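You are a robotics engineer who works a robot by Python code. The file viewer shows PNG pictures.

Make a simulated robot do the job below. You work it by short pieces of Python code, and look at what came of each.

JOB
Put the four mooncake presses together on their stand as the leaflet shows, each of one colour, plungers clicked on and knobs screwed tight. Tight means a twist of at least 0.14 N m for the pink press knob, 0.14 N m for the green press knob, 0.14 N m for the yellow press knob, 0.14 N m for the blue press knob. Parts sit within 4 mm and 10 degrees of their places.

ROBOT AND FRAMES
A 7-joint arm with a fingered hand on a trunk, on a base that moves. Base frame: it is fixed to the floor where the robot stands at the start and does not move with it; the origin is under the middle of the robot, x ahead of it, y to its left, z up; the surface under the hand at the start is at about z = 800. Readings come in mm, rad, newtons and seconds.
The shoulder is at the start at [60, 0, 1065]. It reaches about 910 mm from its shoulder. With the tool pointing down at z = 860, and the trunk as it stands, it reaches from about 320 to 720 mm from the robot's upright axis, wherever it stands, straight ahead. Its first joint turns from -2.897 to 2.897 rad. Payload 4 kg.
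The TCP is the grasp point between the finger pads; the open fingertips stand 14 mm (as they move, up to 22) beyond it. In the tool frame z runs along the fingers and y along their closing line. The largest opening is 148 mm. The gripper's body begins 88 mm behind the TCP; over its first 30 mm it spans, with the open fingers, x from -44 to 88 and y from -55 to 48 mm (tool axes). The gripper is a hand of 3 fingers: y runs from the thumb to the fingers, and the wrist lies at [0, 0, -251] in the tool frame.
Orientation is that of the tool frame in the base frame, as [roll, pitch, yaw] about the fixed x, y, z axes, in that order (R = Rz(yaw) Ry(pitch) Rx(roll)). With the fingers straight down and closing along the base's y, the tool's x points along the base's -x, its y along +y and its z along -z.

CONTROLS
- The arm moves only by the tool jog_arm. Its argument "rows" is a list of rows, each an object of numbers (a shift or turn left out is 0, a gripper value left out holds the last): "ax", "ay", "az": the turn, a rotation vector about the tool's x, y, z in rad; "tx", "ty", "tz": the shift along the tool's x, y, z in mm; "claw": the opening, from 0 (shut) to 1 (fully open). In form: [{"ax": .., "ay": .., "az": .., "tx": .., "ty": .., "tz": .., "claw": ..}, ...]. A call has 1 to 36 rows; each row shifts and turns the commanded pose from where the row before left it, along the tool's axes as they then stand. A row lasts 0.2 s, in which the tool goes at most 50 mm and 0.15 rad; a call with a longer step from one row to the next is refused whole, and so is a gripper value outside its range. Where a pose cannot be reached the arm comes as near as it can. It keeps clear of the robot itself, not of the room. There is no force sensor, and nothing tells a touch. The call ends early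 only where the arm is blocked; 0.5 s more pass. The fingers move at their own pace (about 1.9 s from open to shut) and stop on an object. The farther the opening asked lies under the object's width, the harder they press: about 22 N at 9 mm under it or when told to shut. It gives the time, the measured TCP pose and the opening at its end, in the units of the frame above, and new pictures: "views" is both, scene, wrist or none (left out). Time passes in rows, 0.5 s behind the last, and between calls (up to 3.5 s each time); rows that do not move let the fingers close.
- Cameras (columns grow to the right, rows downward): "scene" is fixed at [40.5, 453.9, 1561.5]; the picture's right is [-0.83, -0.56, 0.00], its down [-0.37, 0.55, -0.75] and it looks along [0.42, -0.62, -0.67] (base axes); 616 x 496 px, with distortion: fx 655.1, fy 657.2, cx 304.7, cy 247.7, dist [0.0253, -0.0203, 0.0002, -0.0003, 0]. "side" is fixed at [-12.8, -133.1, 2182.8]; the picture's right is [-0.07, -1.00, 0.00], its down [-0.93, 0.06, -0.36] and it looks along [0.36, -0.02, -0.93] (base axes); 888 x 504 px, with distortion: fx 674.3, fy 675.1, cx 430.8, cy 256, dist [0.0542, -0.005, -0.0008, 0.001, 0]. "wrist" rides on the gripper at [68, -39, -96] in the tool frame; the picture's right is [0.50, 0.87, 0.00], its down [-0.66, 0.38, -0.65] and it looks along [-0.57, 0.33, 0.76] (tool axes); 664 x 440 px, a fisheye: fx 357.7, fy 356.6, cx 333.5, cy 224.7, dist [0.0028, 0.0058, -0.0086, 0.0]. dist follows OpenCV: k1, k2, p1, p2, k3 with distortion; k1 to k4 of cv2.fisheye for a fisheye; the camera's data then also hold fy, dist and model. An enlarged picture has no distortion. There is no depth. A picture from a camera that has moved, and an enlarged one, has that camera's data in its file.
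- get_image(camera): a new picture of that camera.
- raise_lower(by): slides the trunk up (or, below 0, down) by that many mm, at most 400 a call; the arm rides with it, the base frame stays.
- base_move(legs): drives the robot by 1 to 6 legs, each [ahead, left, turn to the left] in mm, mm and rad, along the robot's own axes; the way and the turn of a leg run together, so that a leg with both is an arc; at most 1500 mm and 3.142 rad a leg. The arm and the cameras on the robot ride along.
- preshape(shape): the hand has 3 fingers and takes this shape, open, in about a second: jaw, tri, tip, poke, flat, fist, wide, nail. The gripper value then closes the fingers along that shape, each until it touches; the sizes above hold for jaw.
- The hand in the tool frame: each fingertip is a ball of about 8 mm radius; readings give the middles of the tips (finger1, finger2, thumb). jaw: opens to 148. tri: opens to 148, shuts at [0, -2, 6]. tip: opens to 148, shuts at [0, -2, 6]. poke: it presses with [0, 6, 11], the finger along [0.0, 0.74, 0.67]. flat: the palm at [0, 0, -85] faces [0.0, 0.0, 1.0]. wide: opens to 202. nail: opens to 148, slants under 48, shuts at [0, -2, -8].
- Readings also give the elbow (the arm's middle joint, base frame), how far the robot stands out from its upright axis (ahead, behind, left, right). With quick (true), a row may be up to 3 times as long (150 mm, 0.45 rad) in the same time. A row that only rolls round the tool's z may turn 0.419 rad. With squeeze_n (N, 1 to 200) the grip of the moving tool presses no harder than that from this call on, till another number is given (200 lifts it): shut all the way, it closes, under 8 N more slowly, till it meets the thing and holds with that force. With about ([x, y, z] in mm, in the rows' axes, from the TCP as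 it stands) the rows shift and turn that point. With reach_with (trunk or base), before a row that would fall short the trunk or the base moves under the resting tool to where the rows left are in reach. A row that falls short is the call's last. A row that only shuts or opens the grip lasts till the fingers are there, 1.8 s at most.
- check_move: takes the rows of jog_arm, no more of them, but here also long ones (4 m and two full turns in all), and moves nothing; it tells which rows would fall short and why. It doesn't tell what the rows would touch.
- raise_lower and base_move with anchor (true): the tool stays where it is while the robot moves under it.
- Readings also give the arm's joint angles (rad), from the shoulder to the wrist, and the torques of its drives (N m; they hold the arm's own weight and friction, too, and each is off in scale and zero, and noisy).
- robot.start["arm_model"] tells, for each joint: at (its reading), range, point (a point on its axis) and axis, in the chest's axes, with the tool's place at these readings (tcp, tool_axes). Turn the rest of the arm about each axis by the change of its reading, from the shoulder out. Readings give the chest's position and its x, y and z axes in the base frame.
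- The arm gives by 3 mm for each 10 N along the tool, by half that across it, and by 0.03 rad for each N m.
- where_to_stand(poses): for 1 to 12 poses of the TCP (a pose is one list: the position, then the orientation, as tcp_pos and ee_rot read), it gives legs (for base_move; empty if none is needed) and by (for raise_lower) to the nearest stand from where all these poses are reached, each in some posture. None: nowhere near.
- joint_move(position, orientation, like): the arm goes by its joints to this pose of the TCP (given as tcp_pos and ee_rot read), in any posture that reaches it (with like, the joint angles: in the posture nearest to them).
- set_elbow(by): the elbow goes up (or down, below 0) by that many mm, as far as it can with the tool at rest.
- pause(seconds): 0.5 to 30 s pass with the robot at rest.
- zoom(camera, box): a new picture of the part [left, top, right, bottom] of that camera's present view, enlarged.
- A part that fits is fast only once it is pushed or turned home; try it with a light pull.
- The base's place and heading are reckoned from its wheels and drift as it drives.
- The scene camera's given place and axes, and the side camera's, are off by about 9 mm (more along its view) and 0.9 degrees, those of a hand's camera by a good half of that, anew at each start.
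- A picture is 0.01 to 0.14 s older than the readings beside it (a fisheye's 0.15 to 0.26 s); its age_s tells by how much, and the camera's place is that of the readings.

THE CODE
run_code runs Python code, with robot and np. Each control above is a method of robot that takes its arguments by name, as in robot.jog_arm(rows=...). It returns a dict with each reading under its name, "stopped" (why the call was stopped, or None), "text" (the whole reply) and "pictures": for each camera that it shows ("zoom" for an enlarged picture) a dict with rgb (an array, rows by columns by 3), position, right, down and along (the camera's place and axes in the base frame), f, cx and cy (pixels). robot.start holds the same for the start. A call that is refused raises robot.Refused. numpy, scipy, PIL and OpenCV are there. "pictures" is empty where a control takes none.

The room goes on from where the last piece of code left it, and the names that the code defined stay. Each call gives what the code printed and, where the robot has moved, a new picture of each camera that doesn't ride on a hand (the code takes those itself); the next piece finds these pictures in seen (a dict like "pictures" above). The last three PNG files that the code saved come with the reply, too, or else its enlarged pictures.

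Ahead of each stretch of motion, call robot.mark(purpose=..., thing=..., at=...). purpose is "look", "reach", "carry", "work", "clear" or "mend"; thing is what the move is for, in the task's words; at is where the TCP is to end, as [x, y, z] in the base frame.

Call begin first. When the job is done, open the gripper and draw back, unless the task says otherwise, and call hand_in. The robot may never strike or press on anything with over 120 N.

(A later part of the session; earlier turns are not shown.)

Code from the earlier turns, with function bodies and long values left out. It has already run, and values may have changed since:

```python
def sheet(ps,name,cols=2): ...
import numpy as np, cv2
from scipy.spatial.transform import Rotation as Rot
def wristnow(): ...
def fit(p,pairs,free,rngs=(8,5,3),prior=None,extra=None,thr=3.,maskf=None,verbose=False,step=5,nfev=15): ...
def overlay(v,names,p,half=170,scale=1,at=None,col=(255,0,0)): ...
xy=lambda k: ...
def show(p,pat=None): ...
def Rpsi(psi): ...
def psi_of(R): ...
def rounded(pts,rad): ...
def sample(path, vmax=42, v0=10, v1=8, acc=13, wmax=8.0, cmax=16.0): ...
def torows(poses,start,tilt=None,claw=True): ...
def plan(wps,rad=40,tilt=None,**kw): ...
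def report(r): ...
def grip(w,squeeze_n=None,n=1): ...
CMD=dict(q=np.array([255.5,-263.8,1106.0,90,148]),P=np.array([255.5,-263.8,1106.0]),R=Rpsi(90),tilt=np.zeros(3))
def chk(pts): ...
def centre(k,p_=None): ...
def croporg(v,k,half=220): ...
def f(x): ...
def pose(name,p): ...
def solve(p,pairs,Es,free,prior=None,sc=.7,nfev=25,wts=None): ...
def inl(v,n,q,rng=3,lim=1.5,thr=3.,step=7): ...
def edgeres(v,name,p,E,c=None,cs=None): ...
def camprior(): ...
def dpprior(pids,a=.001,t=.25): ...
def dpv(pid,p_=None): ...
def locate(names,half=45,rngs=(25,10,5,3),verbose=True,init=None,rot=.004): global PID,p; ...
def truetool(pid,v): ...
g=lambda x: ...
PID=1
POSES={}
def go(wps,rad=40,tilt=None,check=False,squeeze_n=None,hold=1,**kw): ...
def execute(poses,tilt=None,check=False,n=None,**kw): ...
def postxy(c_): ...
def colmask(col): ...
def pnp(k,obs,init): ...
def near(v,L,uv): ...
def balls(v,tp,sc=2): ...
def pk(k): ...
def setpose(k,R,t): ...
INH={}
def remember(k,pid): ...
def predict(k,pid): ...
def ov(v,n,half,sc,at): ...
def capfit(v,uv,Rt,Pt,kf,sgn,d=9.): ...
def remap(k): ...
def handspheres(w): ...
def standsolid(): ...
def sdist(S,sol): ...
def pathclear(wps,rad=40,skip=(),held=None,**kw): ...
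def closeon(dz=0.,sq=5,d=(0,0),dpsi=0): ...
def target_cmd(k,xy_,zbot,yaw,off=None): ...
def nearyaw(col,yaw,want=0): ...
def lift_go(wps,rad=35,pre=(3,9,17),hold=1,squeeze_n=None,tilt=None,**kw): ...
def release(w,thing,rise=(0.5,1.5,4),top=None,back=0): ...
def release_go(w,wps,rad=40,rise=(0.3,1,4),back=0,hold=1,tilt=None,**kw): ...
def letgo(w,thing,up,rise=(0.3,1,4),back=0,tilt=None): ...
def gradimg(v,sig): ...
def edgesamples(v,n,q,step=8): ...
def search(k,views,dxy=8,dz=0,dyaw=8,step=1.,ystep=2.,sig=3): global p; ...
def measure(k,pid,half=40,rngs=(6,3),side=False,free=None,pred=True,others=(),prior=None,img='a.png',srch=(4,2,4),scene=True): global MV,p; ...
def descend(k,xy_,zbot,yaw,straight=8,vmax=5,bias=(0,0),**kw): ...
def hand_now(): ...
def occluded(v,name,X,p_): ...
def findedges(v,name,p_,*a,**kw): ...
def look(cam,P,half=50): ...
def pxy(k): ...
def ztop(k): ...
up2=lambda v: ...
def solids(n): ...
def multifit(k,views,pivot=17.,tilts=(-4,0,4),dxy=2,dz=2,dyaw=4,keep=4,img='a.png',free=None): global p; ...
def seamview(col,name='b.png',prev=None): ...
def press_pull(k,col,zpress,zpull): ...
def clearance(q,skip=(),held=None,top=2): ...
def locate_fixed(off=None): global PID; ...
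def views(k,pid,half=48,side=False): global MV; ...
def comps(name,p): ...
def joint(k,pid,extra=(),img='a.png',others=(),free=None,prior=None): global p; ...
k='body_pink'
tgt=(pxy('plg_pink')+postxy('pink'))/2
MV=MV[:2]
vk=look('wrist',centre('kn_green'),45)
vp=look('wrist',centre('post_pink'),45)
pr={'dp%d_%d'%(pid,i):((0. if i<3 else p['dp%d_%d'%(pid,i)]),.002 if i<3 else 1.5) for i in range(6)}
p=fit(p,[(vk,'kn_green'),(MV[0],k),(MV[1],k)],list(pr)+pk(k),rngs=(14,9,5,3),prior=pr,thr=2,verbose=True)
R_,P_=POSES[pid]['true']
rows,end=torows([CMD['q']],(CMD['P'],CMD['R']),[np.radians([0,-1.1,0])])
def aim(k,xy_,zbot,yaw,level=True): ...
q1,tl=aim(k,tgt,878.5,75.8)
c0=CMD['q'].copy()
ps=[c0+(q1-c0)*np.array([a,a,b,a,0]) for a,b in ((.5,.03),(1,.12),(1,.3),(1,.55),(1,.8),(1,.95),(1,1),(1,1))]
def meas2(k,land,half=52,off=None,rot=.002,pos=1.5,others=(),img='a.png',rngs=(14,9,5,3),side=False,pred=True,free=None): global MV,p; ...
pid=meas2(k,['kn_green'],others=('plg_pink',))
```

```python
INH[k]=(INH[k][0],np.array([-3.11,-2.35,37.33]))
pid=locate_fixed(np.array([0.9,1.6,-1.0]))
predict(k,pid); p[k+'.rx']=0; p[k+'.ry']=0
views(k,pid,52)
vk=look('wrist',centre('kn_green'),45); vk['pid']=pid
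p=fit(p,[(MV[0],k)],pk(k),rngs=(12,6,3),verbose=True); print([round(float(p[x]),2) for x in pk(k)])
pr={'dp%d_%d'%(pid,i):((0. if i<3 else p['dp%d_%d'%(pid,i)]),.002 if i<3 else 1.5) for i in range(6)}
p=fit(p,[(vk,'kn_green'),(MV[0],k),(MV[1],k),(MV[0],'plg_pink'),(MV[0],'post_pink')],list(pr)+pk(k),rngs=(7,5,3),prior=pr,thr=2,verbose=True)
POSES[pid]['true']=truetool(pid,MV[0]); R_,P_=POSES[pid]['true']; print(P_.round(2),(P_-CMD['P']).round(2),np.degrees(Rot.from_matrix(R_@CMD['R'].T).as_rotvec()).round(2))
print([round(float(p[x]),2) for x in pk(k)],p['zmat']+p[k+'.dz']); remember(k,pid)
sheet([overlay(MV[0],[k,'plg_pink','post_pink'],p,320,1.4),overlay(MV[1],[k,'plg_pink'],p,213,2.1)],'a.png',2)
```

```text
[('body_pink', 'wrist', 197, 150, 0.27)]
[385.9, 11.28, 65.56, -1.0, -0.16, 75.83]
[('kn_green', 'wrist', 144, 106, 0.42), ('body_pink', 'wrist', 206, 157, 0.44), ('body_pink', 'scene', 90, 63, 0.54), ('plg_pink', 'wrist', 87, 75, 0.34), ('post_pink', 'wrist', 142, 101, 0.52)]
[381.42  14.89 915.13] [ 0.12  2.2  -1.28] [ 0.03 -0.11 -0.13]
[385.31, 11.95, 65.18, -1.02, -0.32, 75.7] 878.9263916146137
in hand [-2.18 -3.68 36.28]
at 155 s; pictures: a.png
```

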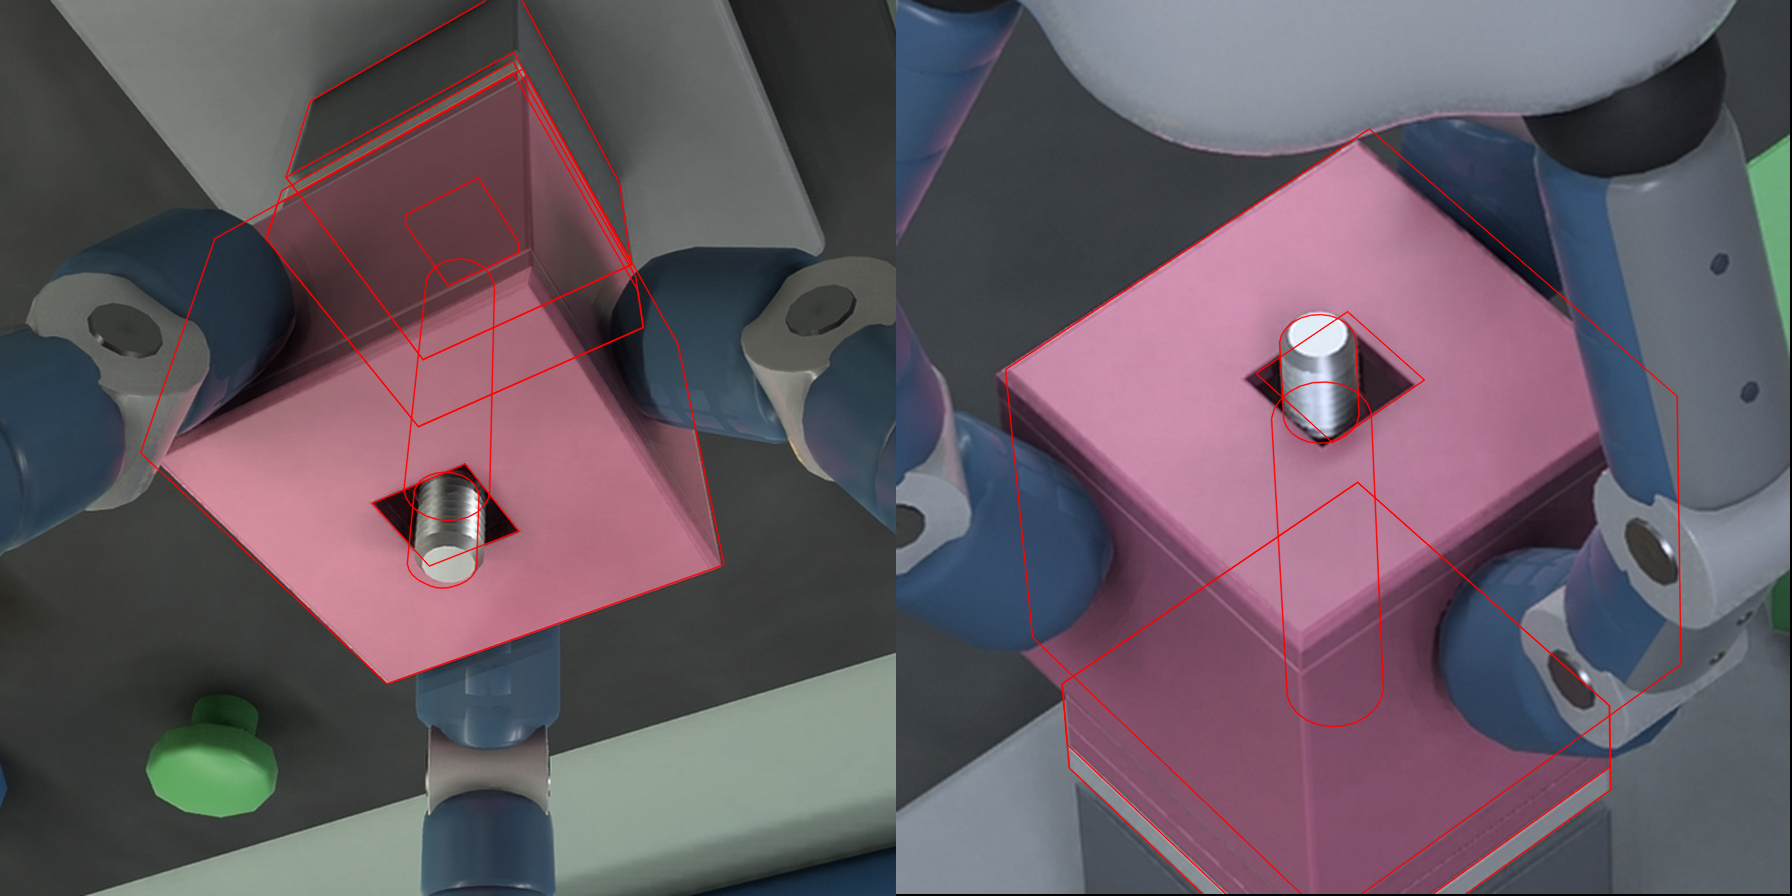

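```python
Rin=POSES[63]['true'][0].T@Rot.from_euler('xyz',[0,0,0]).as_matrix()
# recover the in-hand pose of the earlier good fit
q=dict(p)
for s,x in zip(pk(k),[389.72,13.29,84.3,0.02,1.14,75.8]): q[s]=x
R63,P63=POSES[63]['true']; Rk,tk=pose(k,q); INH[k]=(R63.T@Rk,R63.T@(tk-P63)); print(INH[k][1])
def tied(k,pid,prs,rot=.002,pos=1.5,rngs=(7,5,3)):
    """fit the hand's pose with the held part riding on it"""
    global p
    names=['dp%d_%d'%(pid,i) for i in range(6)]; x0=np.array([p[n] for n in names]); x0[:3]=0
    for rg in rngs:
        predict(k,pid)
        q=fit(p,[(v,n) for v,n in prs if n==k and v['cam']!='wrist'],[k+'.x',k+'.y',k+'.dz'],rngs=(rg,),thr=2,verbose=True,prior={s:(p[s],1.) for s in (k+'.x',k+'.y',k+'.dz')})
        d1=np.array([q[k+s]-p[k+s] for s in ('.x','.y','.dz')])
        pr={n:(p[n],rot if i<3 else pos) for i,n in enumerate(names)}
        q2=fit(p,[(v,n) for v,n in prs if n!=k],names,rngs=(rg,),thr=2,prior=pr,verbose=True)
        P0=POSES[pid]['true'][1]; pp=p; p=q2; d2=truetool(pid,MV[0])[1]-P0; p=pp
        print('scene says',d1.round(2),'wrist says',d2.round(2))
        d=(d1+d2)/2
        for i in range(3): p[names[3+i]]+=d[i]
        POSES[pid]['true']=truetool(pid,MV[0])
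    predict(k,pid); print([round(float(p[x]),2) for x in pk(k)],p['zmat']+p[k+'.dz'],(POSES[pid]['true'][1]-CMD['P']).round(2))
pid=locate_fixed(np.array([0.6,2.3,-1.0])); predict(k,pid); views(k,pid,52)
vk=look('wrist',centre('kn_green'),45); vk['pid']=pid
tied(k,pid,[(vk,'kn_green'),(MV[1],k),(MV[0],'plg_pink'),(MV[0],'post_pink')])
sheet([overlay(MV[0],[k,'plg_pink','post_pink'],p,320,1.4),overlay(MV[1],[k,'plg_pink'],p,213,2.1)],'a.png',2)
```

```text
[-3.11839207 -2.34894611 37.32792632]
[('body_pink', 'scene', 125, 103, 0.39)]
[('kn_green', 'wrist', 154, 108, 0.5), ('plg_pink', 'wrist', 104, 89, 0.42), ('post_pink', 'wrist', 84, 50, 0.72)]
scene says [-1.02  0.81  1.17] wrist says [-0.15 -0.67  0.95]
[('body_pink', 'scene', 124, 100, 0.29)]
[('kn_green', 'wrist', 111, 85, 0.61), ('plg_pink', 'wrist', 94, 79, 0.39), ('post_pink', 'wrist', 96, 71, 0.26)]
scene says [-0.73  1.09  0.67] wrist says [ 0.11 -0.59 -0.02]
[('body_pink', 'scene', 108, 79, 0.26)]
[('kn_green', 'wrist', 44, 35, 0.36), ('plg_pink', 'wrist', 24, 18, 0.47), ('post_pink', 'wrist', 36, 31, 0.23)]
scene says [-0.29  0.64  0.15] wrist says [ 0.51  0.21 -0.61]
[385.42, 14.33, 65.56, 0.05, 0.12, 75.99] 879.3120189183123 [-0.19  3.05  0.16]
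at 155 s; pictures: a.png
```

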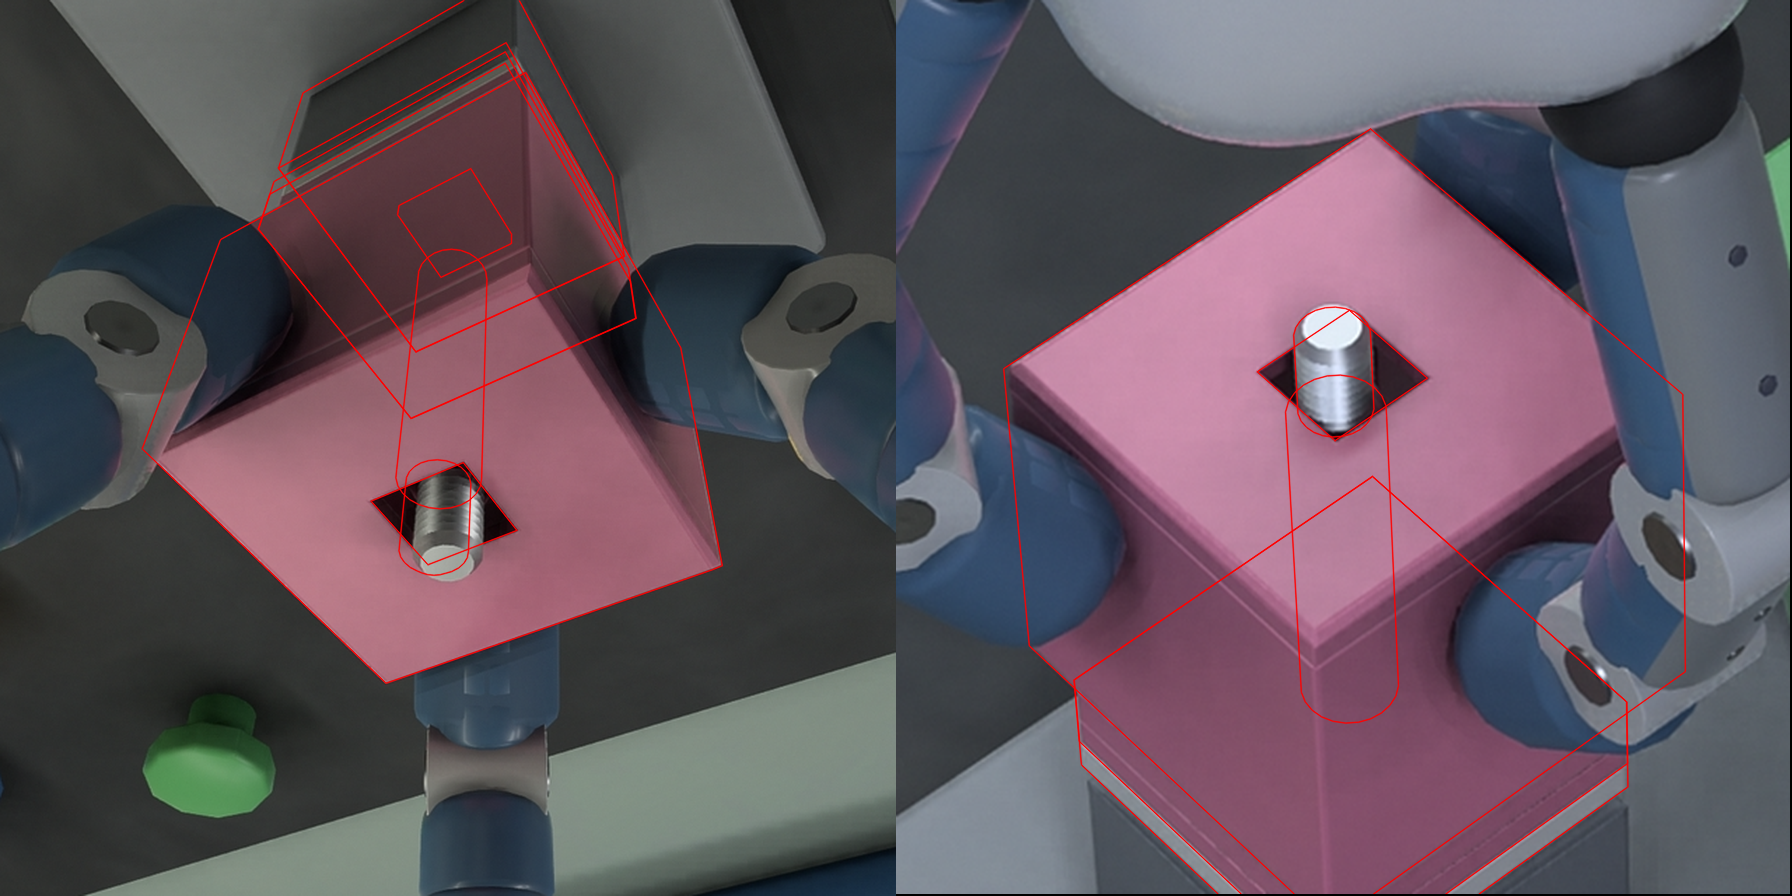

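```python
c0=CMD['q'].copy(); d=np.array([0.5,0.8]); dz=832.7-878.5
ps=[c0+[d[0],d[1],-1,0,0],c0+[d[0],d[1],-3,0,0]]+[c0+[d[0],d[1],z,0,0] for z in (-6,-10,-15,-21,-27,-33,-38,-42,dz+1.5,dz,dz)]
r=execute(ps)
pid=locate_fixed(np.array([0.8,2.0,-1.0])); predict(k,pid); views(k,pid,52,side=True)
q=fit(p,[(MV[1],k)],[k+'.x',k+'.y',k+'.dz'],rngs=(10,5,3),verbose=True,prior={k+'.x':(386.7,.5),k+'.y':(13.95,.5)}); print([round(float(q[x]),2) for x in pk(k)],q['zmat']+q[k+'.dz'])
sheet([overlay(MV[0],[k,'plg_pink'],p,320),overlay(MV[1],[k,'plg_pink'],q,213,1.5)],'a.png',2)
```

```text
t 157.5 stopped None tcp [382.2, 14.0, 870.9] err [0.4 0.5 0.3] roterr [ 0.06  0.02 -0.02] psi 105.79 w 49.3
   tips [[21.1, 12.0, 5.3], [-29.5, 17.3, 4.8], [-0.3, -34.7, 5.6]] q [-0.264, 0.265, -0.243, 2.347, 0.127, 0.522, -1.927] tau [0.49, -8.44, -0.93, -3.47, -0.17, -0.18, -0.03] chest 1065.0
[('body_pink', 'scene', 126, 110, 0.25)]
[385.29, 15.38, 22.54, 0.07, 0.21, 75.93] 836.2881468993393
at 158 s; pictures: scene, side, a.png
```

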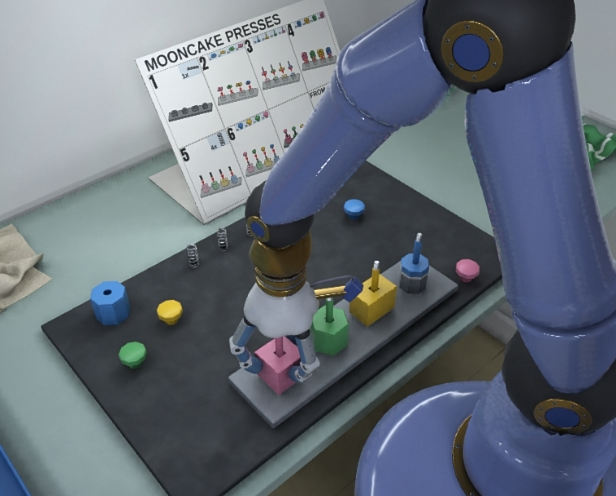

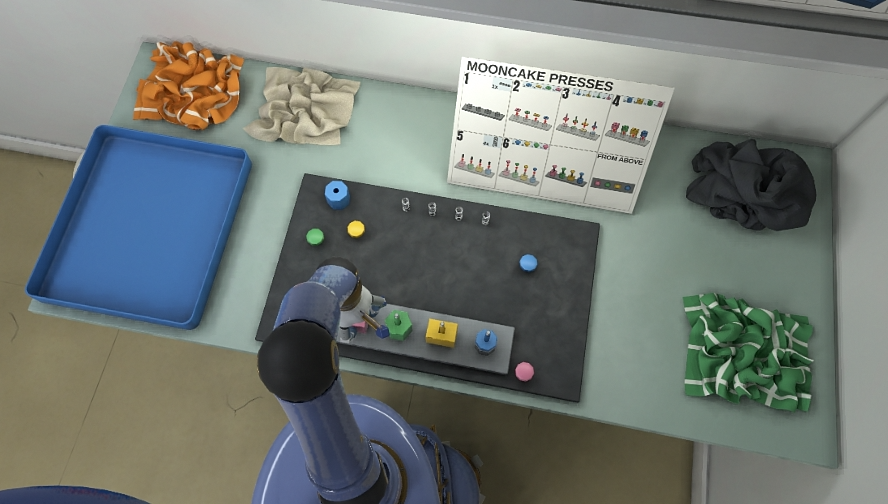

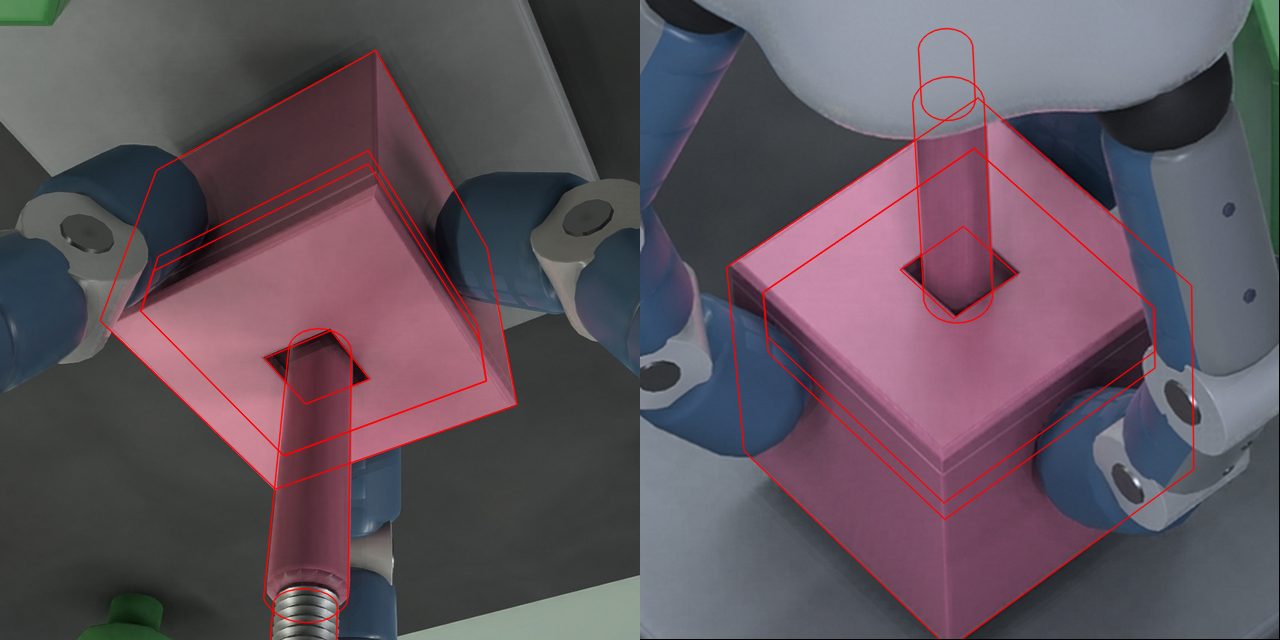

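```python
for s,x in zip(pk('body_pink'),(386.6,13.9,18.95,0,0,75.8)): p[s]=x
gx,gy=pxy('body_blue'); c0=CMD['q'].copy(); OFF=np.array([1.5,1.5,-1.])
print([clearance([gx,gy,z,98.5,62],top=3) for z in (851,870)])
print([clearance([c0[0]+.6,c0[1]+2,z,c0[3],w],top=2,skip=('post_pink',)) for z,w in ((870,62),(870,66),(880,66))])
r=letgo(66,'pink press body',935)
wp=[(c0[0],c0[1],962,None,64),(gx-OFF[0],gy-OFF[1],945,98.5,62),(gx-OFF[0],gy-OFF[1],896)]
print(pathclear(wp,28))
robot.mark(purpose='reach',thing='blue press body',at=[gx,gy,851])
r=go(wp,rad=28,v0=20,tilt=(0,0,0))
pid=locate(['body_blue','kn_yellow','kn_green'],half=45,rot=.003)
k='body_pink'
vs=[look('scene',centre(k),60),look('side',centre(k),60)]
q=fit(p,[(v,k) for v in vs],pk(k),rngs=(8,5,3),verbose=True)
print([round(float(q[x]),2) for x in pk(k)],'bottom',q['zmat']+q[k+'.dz'])
sheet([overlay(vs[0],[k,'plg_pink'],q,300),overlay(vs[1],[k,'plg_pink'],q,300),wristnow(),overlay(POSES[pid]['prs'][0][0],['body_blue'],p,300)],'a.png',2)
```

```text
[[(5.4, 'body_blue'), (34.6, 'kn_green'), (43.1, 'kn_yellow')], [(7.1, 'body_blue'), (45.6, 'kn_green'), (49.0, 'kn_yellow')]]
[[(0.7, 'body_pink'), (4.7, 'plg_pink')], [(2.5, 'body_pink'), (6.4, 'plg_pink')], [(2.5, 'body_pink'), (6.7, 'plg_pink')]]
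t 160.4 stopped None tcp [381.1, 13.7, 934.3] err [-0.7  0.2 -0.7] roterr [ 0.06  0.02 -0.02] psi 105.79 w 65.9
   tips [[35.0, 22.0, 6.6], [-34.6, 20.2, 6.3], [-0.1, -41.4, 5.9]] q [-0.291, 0.101, -0.26, 2.29, 0.038, 0.737, -1.843] tau [1.01, -6.54, -0.36, -4.17, 0.04, -0.09, -0.13] chest 1065.0
[(17.1, 'plg_pink', [426.0, 20.0, 959.0]), (25.7, 'body_blue', [678.0, 52.0, 895.0]), (36.8, 'plg_green', [383.0, 15.0, 934.0]), (43.8, 'body_pink', [383.0, 15.0, 934.0])]
t 163.1 stopped None tcp [678.4, 49.3, 895.6] err [ 1.5 -0.8 -0.4] roterr [ 0.11 -0.1   0.19] psi 98.69 w 62.9
   tips [[33.9, 20.0, 6.0], [-33.2, 19.5, 6.4], [-0.1, -38.4, 6.5]] q [-0.194, 1.011, -0.265, 0.906, 0.237, 1.248, -1.747] tau [0.49, -17.16, -1.87, -4.8, -0.12, -0.17, -0.09] chest 1063.8
[('body_blue', 'wrist', 285, 284, 0.12), ('kn_green', 'wrist', 125, 125, 0.18)]
pid 68 true [680.07  52.06 893.9 ] true-read [ 1.67  2.76 -1.7 ] true-cmd [ 3.13  1.99 -2.1 ] rot true-cmd [-0.02  0.05  0.16]
[('body_pink', 'scene', 193, 145, 0.54), ('body_pink', 'side', 124, 105, 0.3)]
[387.11, 13.2, 18.5, 0.38, 0.34, 75.78] bottom 832.2511426207864
at 163 s; pictures: scene, side, a.png
```

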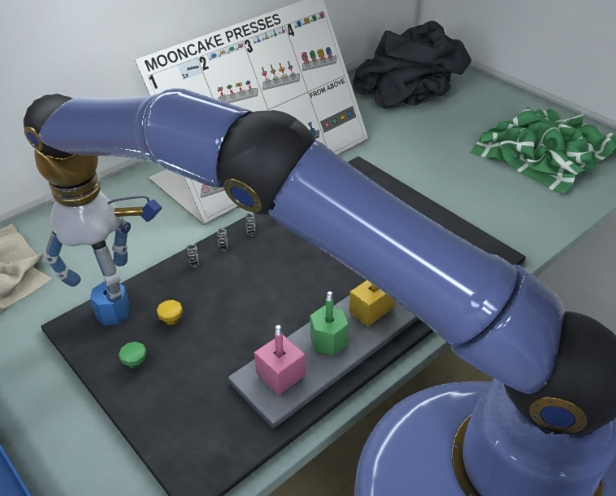

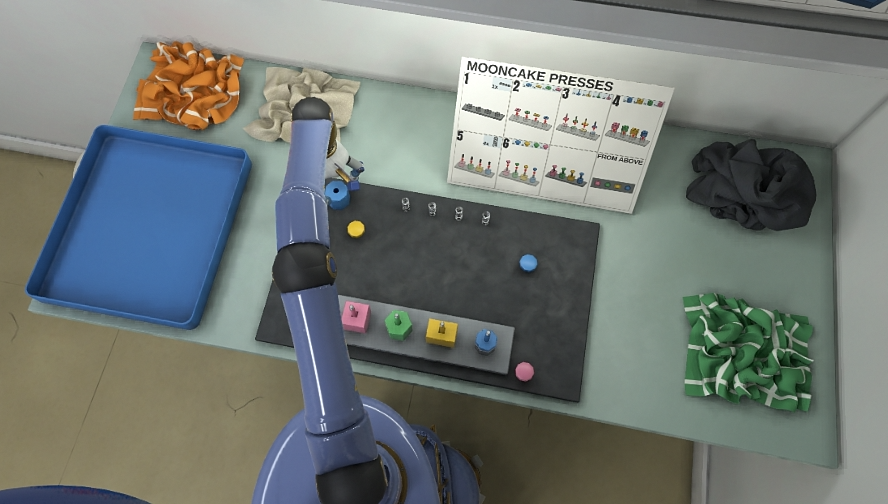

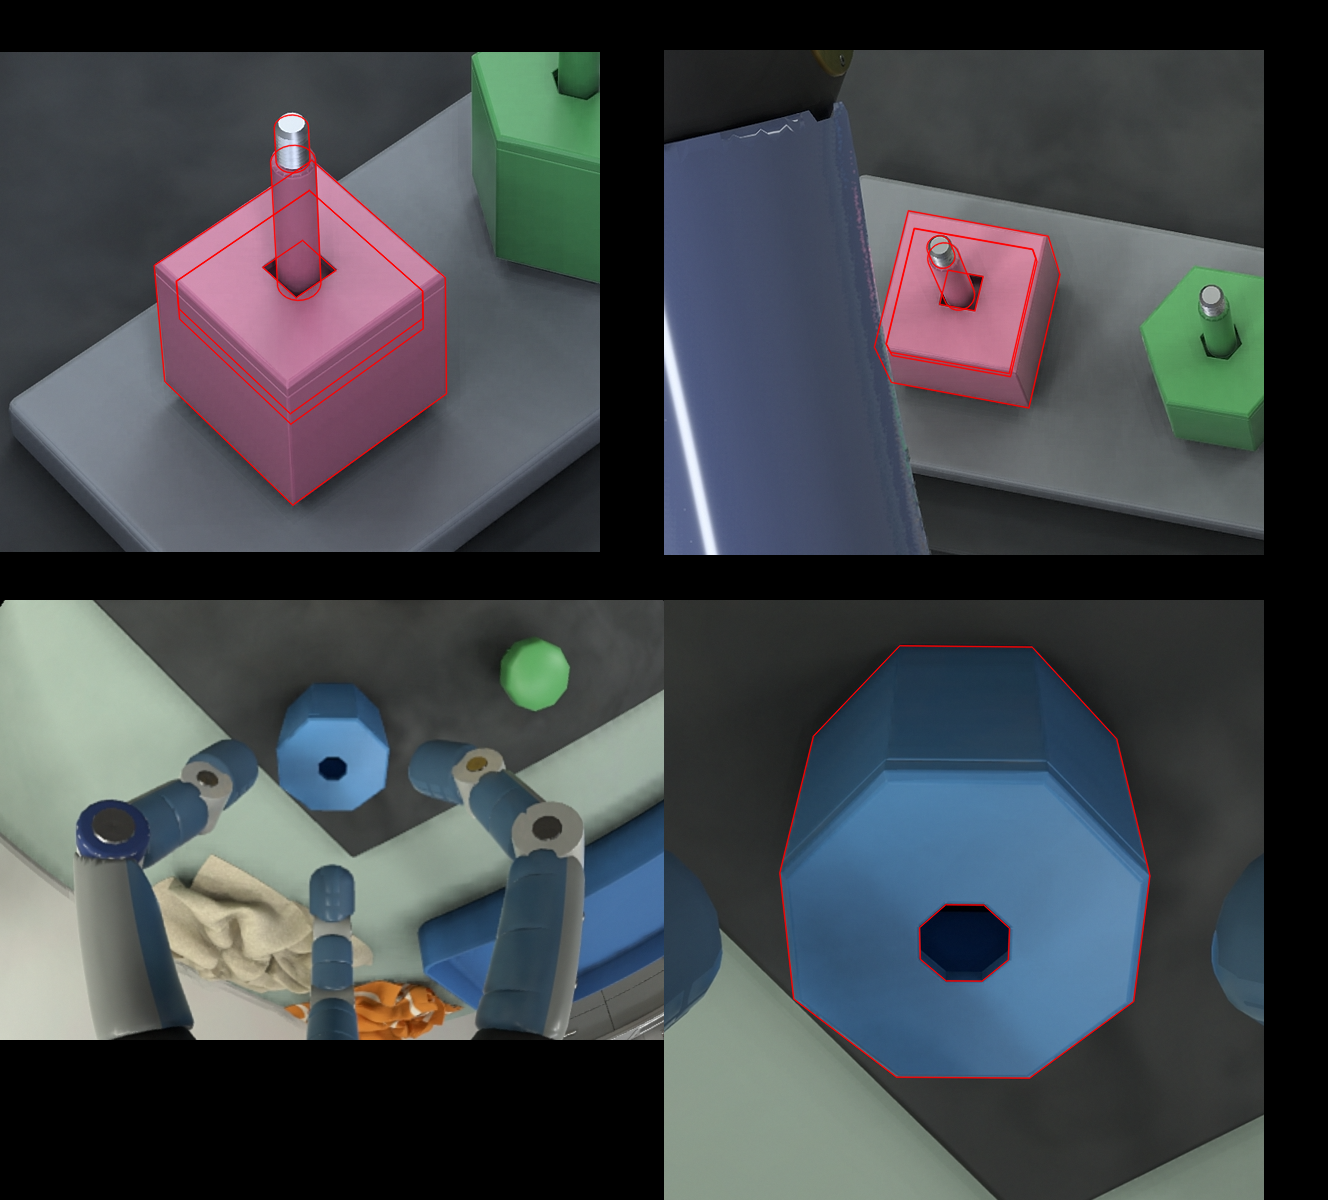

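```python
off=POSES[pid]['true'][1]-CMD['P']
gx,gy=pxy('body_blue')
r=go([(gx-off[0],gy-off[1],880,98.3),(gx-off[0],gy-off[1],853)],rad=5,v0=8,v1=4,hold=0)
r=closeon(0,8)
k='body_blue'
pid=locate(['kn_green',k],half=45,rot=.002)
pid=meas2(k,['kn_green'],half=48,pred=False,rngs=(6,4,3))
```

```text
t 164.2 stopped None tcp [676.2, 50.0, 851.9] err [ 0.9  0.4 -1.1] roterr [-0.03 -0.06 -0.19] psi 98.11 w 62.9
   tips [[33.9, 20.0, 6.0], [-33.2, 19.5, 6.4], [-0.1, -38.4, 6.5]] q [-0.194, 1.049, -0.251, 0.962, 0.237, 1.154, -1.744] tau [0.85, -17.53, -1.85, -4.68, -0.03, -0.18, -0.13] chest 1063.8
t 165.5 stopped None tcp [676.2, 50.0, 852.2] err [ 0.9  0.4 -0.8] roterr [-0.03 -0.06 -0.19] psi 98.11 w 44.9
   tips [[25.7, 15.1, 6.2], [-27.7, 15.8, 5.7], [0.6, -29.9, 6.3]] q [-0.194, 1.049, -0.251, 0.963, 0.237, 1.152, -1.744] tau [0.72, -16.76, -2.05, -4.99, -0.02, -0.09, -0.05] chest 1063.7
[('kn_green', 'wrist', 95, 54, 0.57), ('body_blue', 'wrist', 236, 192, 0.45)]
pid 69 true [677.57  50.45 852.03] true-read [ 1.37  0.45 -0.17] true-cmd [ 2.27  0.87 -0.97] rot true-cmd [ 0.48  0.27 -0.61]
[('kn_green', 'wrist', 114, 106, 0.16), ('body_blue', 'wrist', 211, 206, 0.23), ('body_blue', 'scene', 114, 114, 0.21)]
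true [677.3   52.59 851.92] true-cmd [ 2.    3.01 -1.08] [ 0.03 -0.08 -0.16]
body_blue [678.0, 53.55, -0.0, -0.22, 0.16, -6.21] bottom 813.75
in hand [-0.77  0.84 38.18]
at 166 s; pictures: scene, side, a.png
```

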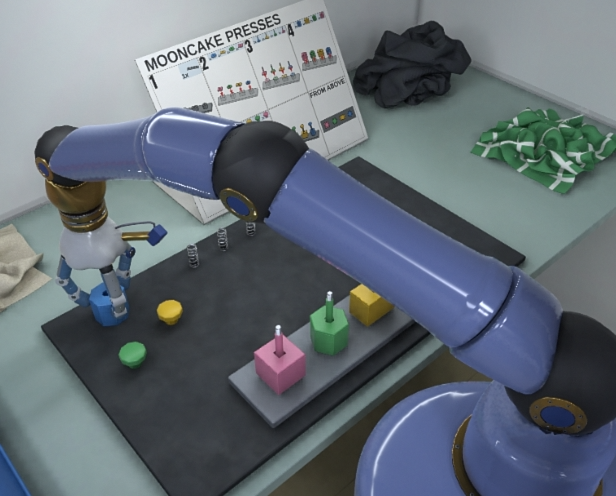

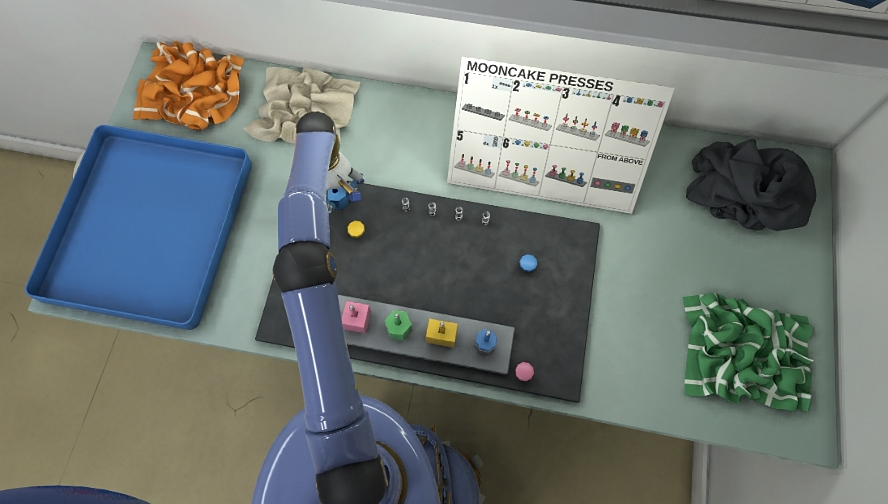

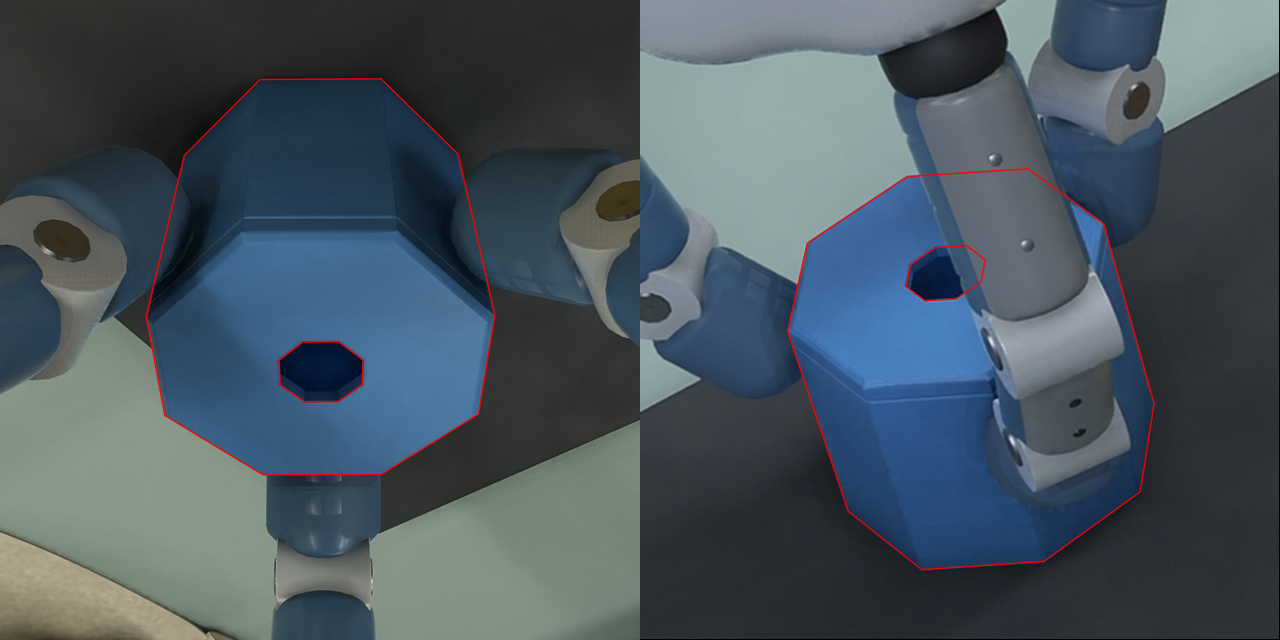

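```python
tgt=(pxy('plg_blue')+postxy('blue'))/2
t=target_cmd(k,tgt,897,-14.6,off=np.array([0.5,1.5,-1.0])); print(t)
c0=CMD['q'].copy()
robot.mark(purpose='carry',thing='blue press body',at=[t[0],t[1],870])
f_=lambda a:c0[:2]+(t[:2]-c0[:2])*a
wp=[(c0[0],c0[1],935),(*f_(.55),993,94),(t[0],t[1],993,t[3]),(t[0],t[1],t[2])]
print(go(wp,rad=25,check=True)[:200])
r=lift_go(wp,rad=25,v1=4)
pid=meas2(k,['body_yellow','plg_yellow','body_green'],half=48,off=[.5,1.5,-1],others=('plg_blue',)); print(tgt)
sheet([wristnow()],'w.png',1)
```

```text
[ 317.56912416 -250.64179721  936.1772555    89.75094259]
every row is in reach
fingertips at the last pose, as now bent (base frame): [[292.0, -235.0, 930.0], [346.0, -235.0, 930.0], [318.0, -280.0, 930.0]]
t 169.9 stopped None tcp [316.3, -250.8, 936.8] err [-1.3 -0.2  0.6] roterr [ 0.03 -0.06 -0.07] psi 89.68 w 44.8
   tips [[25.0, 14.7, 4.7], [-27.7, 15.8, 5.7], [0.0, -30.0, 6.1]] q [0.304, 0.23, -0.522, 2.147, 0.161, 0.801, -2.492] tau [0.44, -8.4, -1.26, -4.03, -0.12, -0.19, -0.01] chest 1065.0
[('body_yellow', 'wrist', 92, 62, 0.7), ('plg_yellow', 'wrist', 112, 84, 0.44), ('body_green', 'wrist', 7, 7, 0.37), ('body_blue', 'wrist', 210, 200, 0.21), ('body_blue', 'scene', 115, 96, 0.23)]
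true [ 317.89 -250.38  935.62] true-cmd [ 0.33  0.26 -0.56] [ 0.27  0.08 -0.55]
body_blue [318.58, -248.81, 84.27, 0.63, 0.69, -15.36] bottom 898.02
in hand [-0.71  1.4  37.6 ]
[ 318.84653424 -248.3030607 ]
at 170 s; pictures: scene, side, a.png, w.png
```

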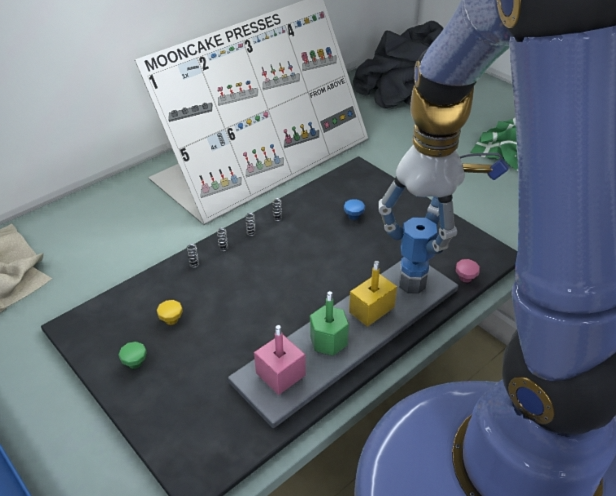

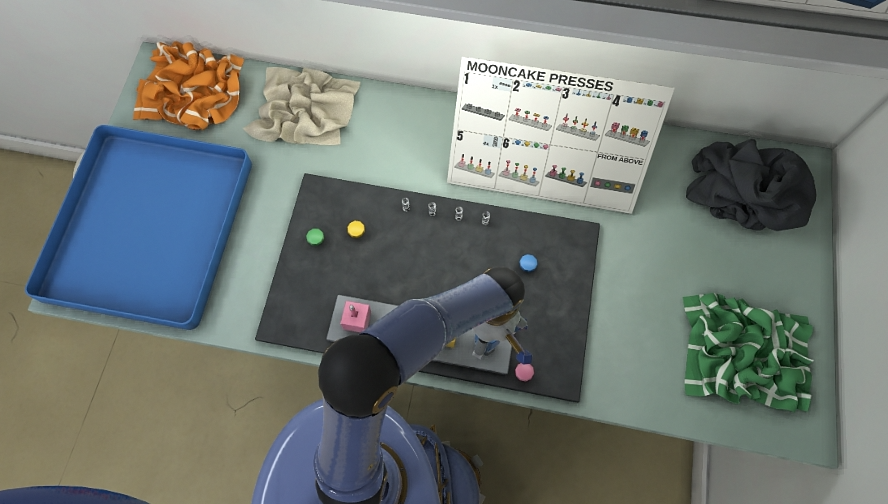

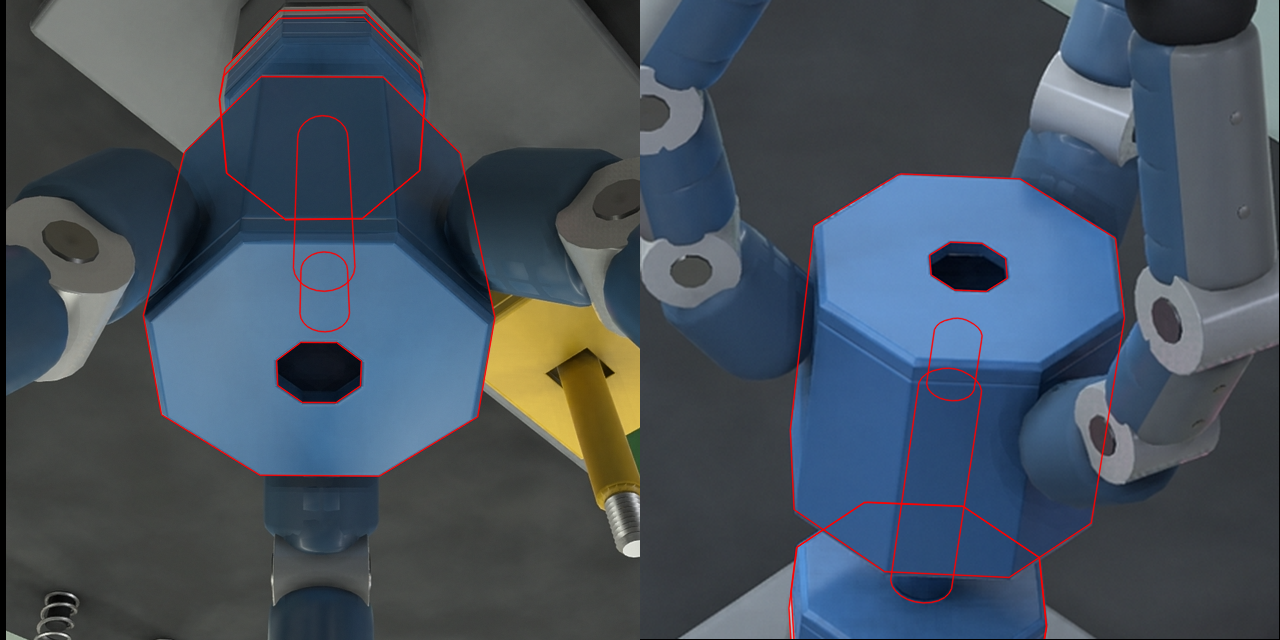

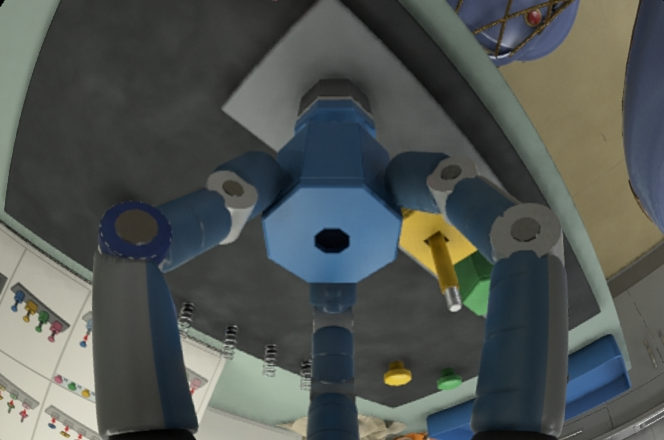

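```python
p[k+'.rx']*=.7; p[k+'.ry']*=.7
q1,tl=aim(k,tgt,878.5,-14.8); c0=CMD['q'].copy(); print(q1-c0,np.degrees(tl))
ps=[c0+(q1-c0)*np.array([a,a,b,a,0]) for a,b in ((.6,.08),(1,.25),(1,.55),(1,.8),(1,.95),(1,1),(1,1))]
r=execute(ps,tilt=tl,n=2)
pid=meas2(k,['body_yellow','plg_yellow','post_blue'],half=48,others=('plg_blue',),rngs=(8,5,3)); print(tgt)
```

```text
[ -0.03270357   0.78189357 -19.51664455   0.5625685    0.        ] [-0.43616943 -0.48196339  0.        ]
t 171.4 stopped None tcp [317.5, -250.0, 915.2] err [-0.  -0.1 -1.5] roterr [ 0.17  0.19 -0.17] psi 90.15 w 44.8
   tips [[25.0, 14.7, 4.7], [-27.7, 15.8, 5.7], [0.0, -30.0, 6.1]] q [0.319, 0.269, -0.503, 2.175, 0.192, 0.731, -2.524] tau [0.42, -8.71, -1.7, -3.79, -0.15, -0.11, -0.01] chest 1065.0
[('body_yellow', 'wrist', 104, 68, 0.63), ('plg_yellow', 'wrist', 122, 95, 0.69), ('post_blue', 'wrist', 156, 83, 0.92), ('body_blue', 'wrist', 182, 164, 0.39), ('body_blue', 'scene', 103, 59, 0.66)]
true [ 318.76 -250.6   915.1 ] true-cmd [ 1.22 -0.74 -1.56] [ 0.51  0.12 -0.23]
body_blue [319.81, -249.0, 63.54, 0.1, 0.76, -14.63] bottom 877.29
in hand [-0.82  1.55 37.82]
[ 318.84653424 -248.3030607 ]
at 171 s; pictures: scene, side, a.png
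```

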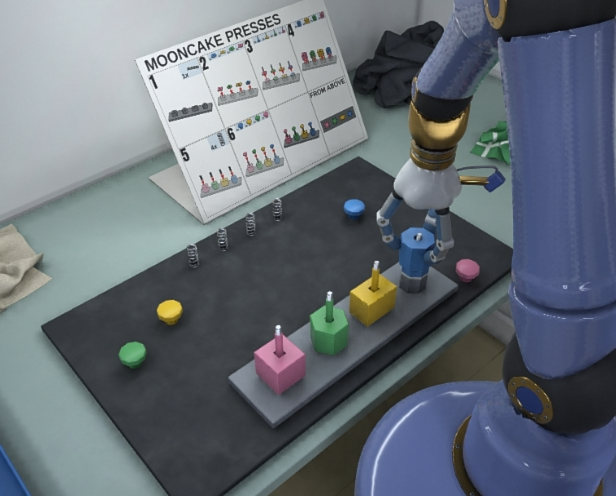

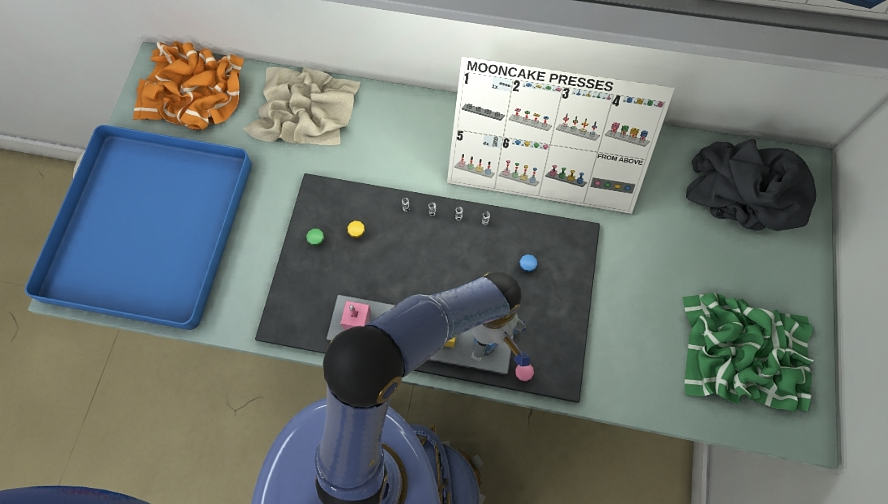

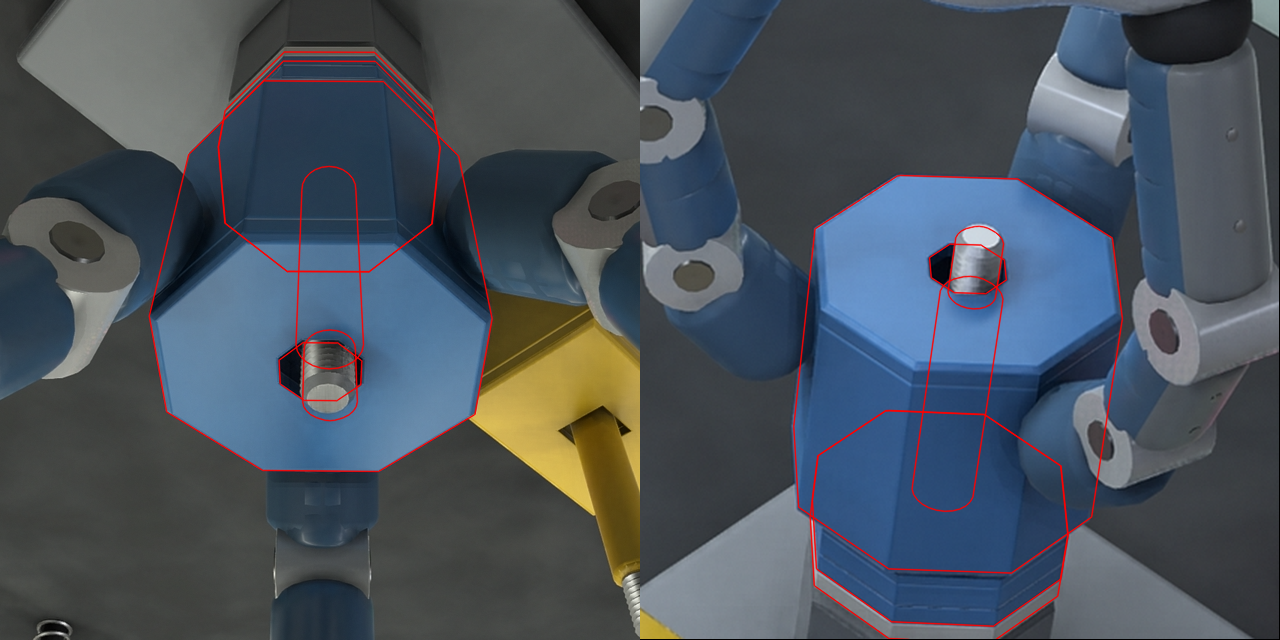

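```python
c0=CMD['q'].copy(); d=np.array([-1.0,0.5]); dz=832.7-877.8
ps=[c0+[d[0],d[1],-1,0,0],c0+[d[0],d[1],-2.5,0,0]]+[c0+[d[0],d[1],z,0,0] for z in (-5,-9,-14,-20,-26,-32,-37,-41,dz+1.5,dz,dz)]
r=execute(ps)
pid=meas2(k,['body_yellow','plg_yellow'],half=48,others=('plg_blue',),rngs=(8,5,3)); print(tgt)
```

```text
t 174.1 stopped None tcp [316.8, -249.6, 871.2] err [ 0.3 -0.2 -0.4] roterr [ 0.17  0.19 -0.17] psi 90.15 w 44.8
   tips [[25.0, 14.7, 4.7], [-27.7, 15.8, 5.7], [0.0, -30.0, 6.1]] q [0.347, 0.375, -0.48, 2.213, 0.3, 0.607, -2.621] tau [0.65, -9.32, -1.78, -3.11, -0.02, -0.17, -0.1] chest 1064.6
[('body_yellow', 'wrist', 128, 105, 0.43), ('plg_yellow', 'wrist', 70, 61, 0.16), ('body_blue', 'wrist', 186, 166, 0.39), ('body_blue', 'scene', 102, 67, 0.41)]
true [ 318.87 -249.38  870.17] true-cmd [ 2.33 -0.02 -1.39] [ 0.05  0.24 -0.08]
body_blue [319.34, -248.24, 19.1, -0.14, 0.46, -14.56] bottom 832.85
in hand [-0.32  1.39 37.32]
[ 318.84653424 -248.3030607 ]
at 174 s; pictures: scene, side, a.png
```

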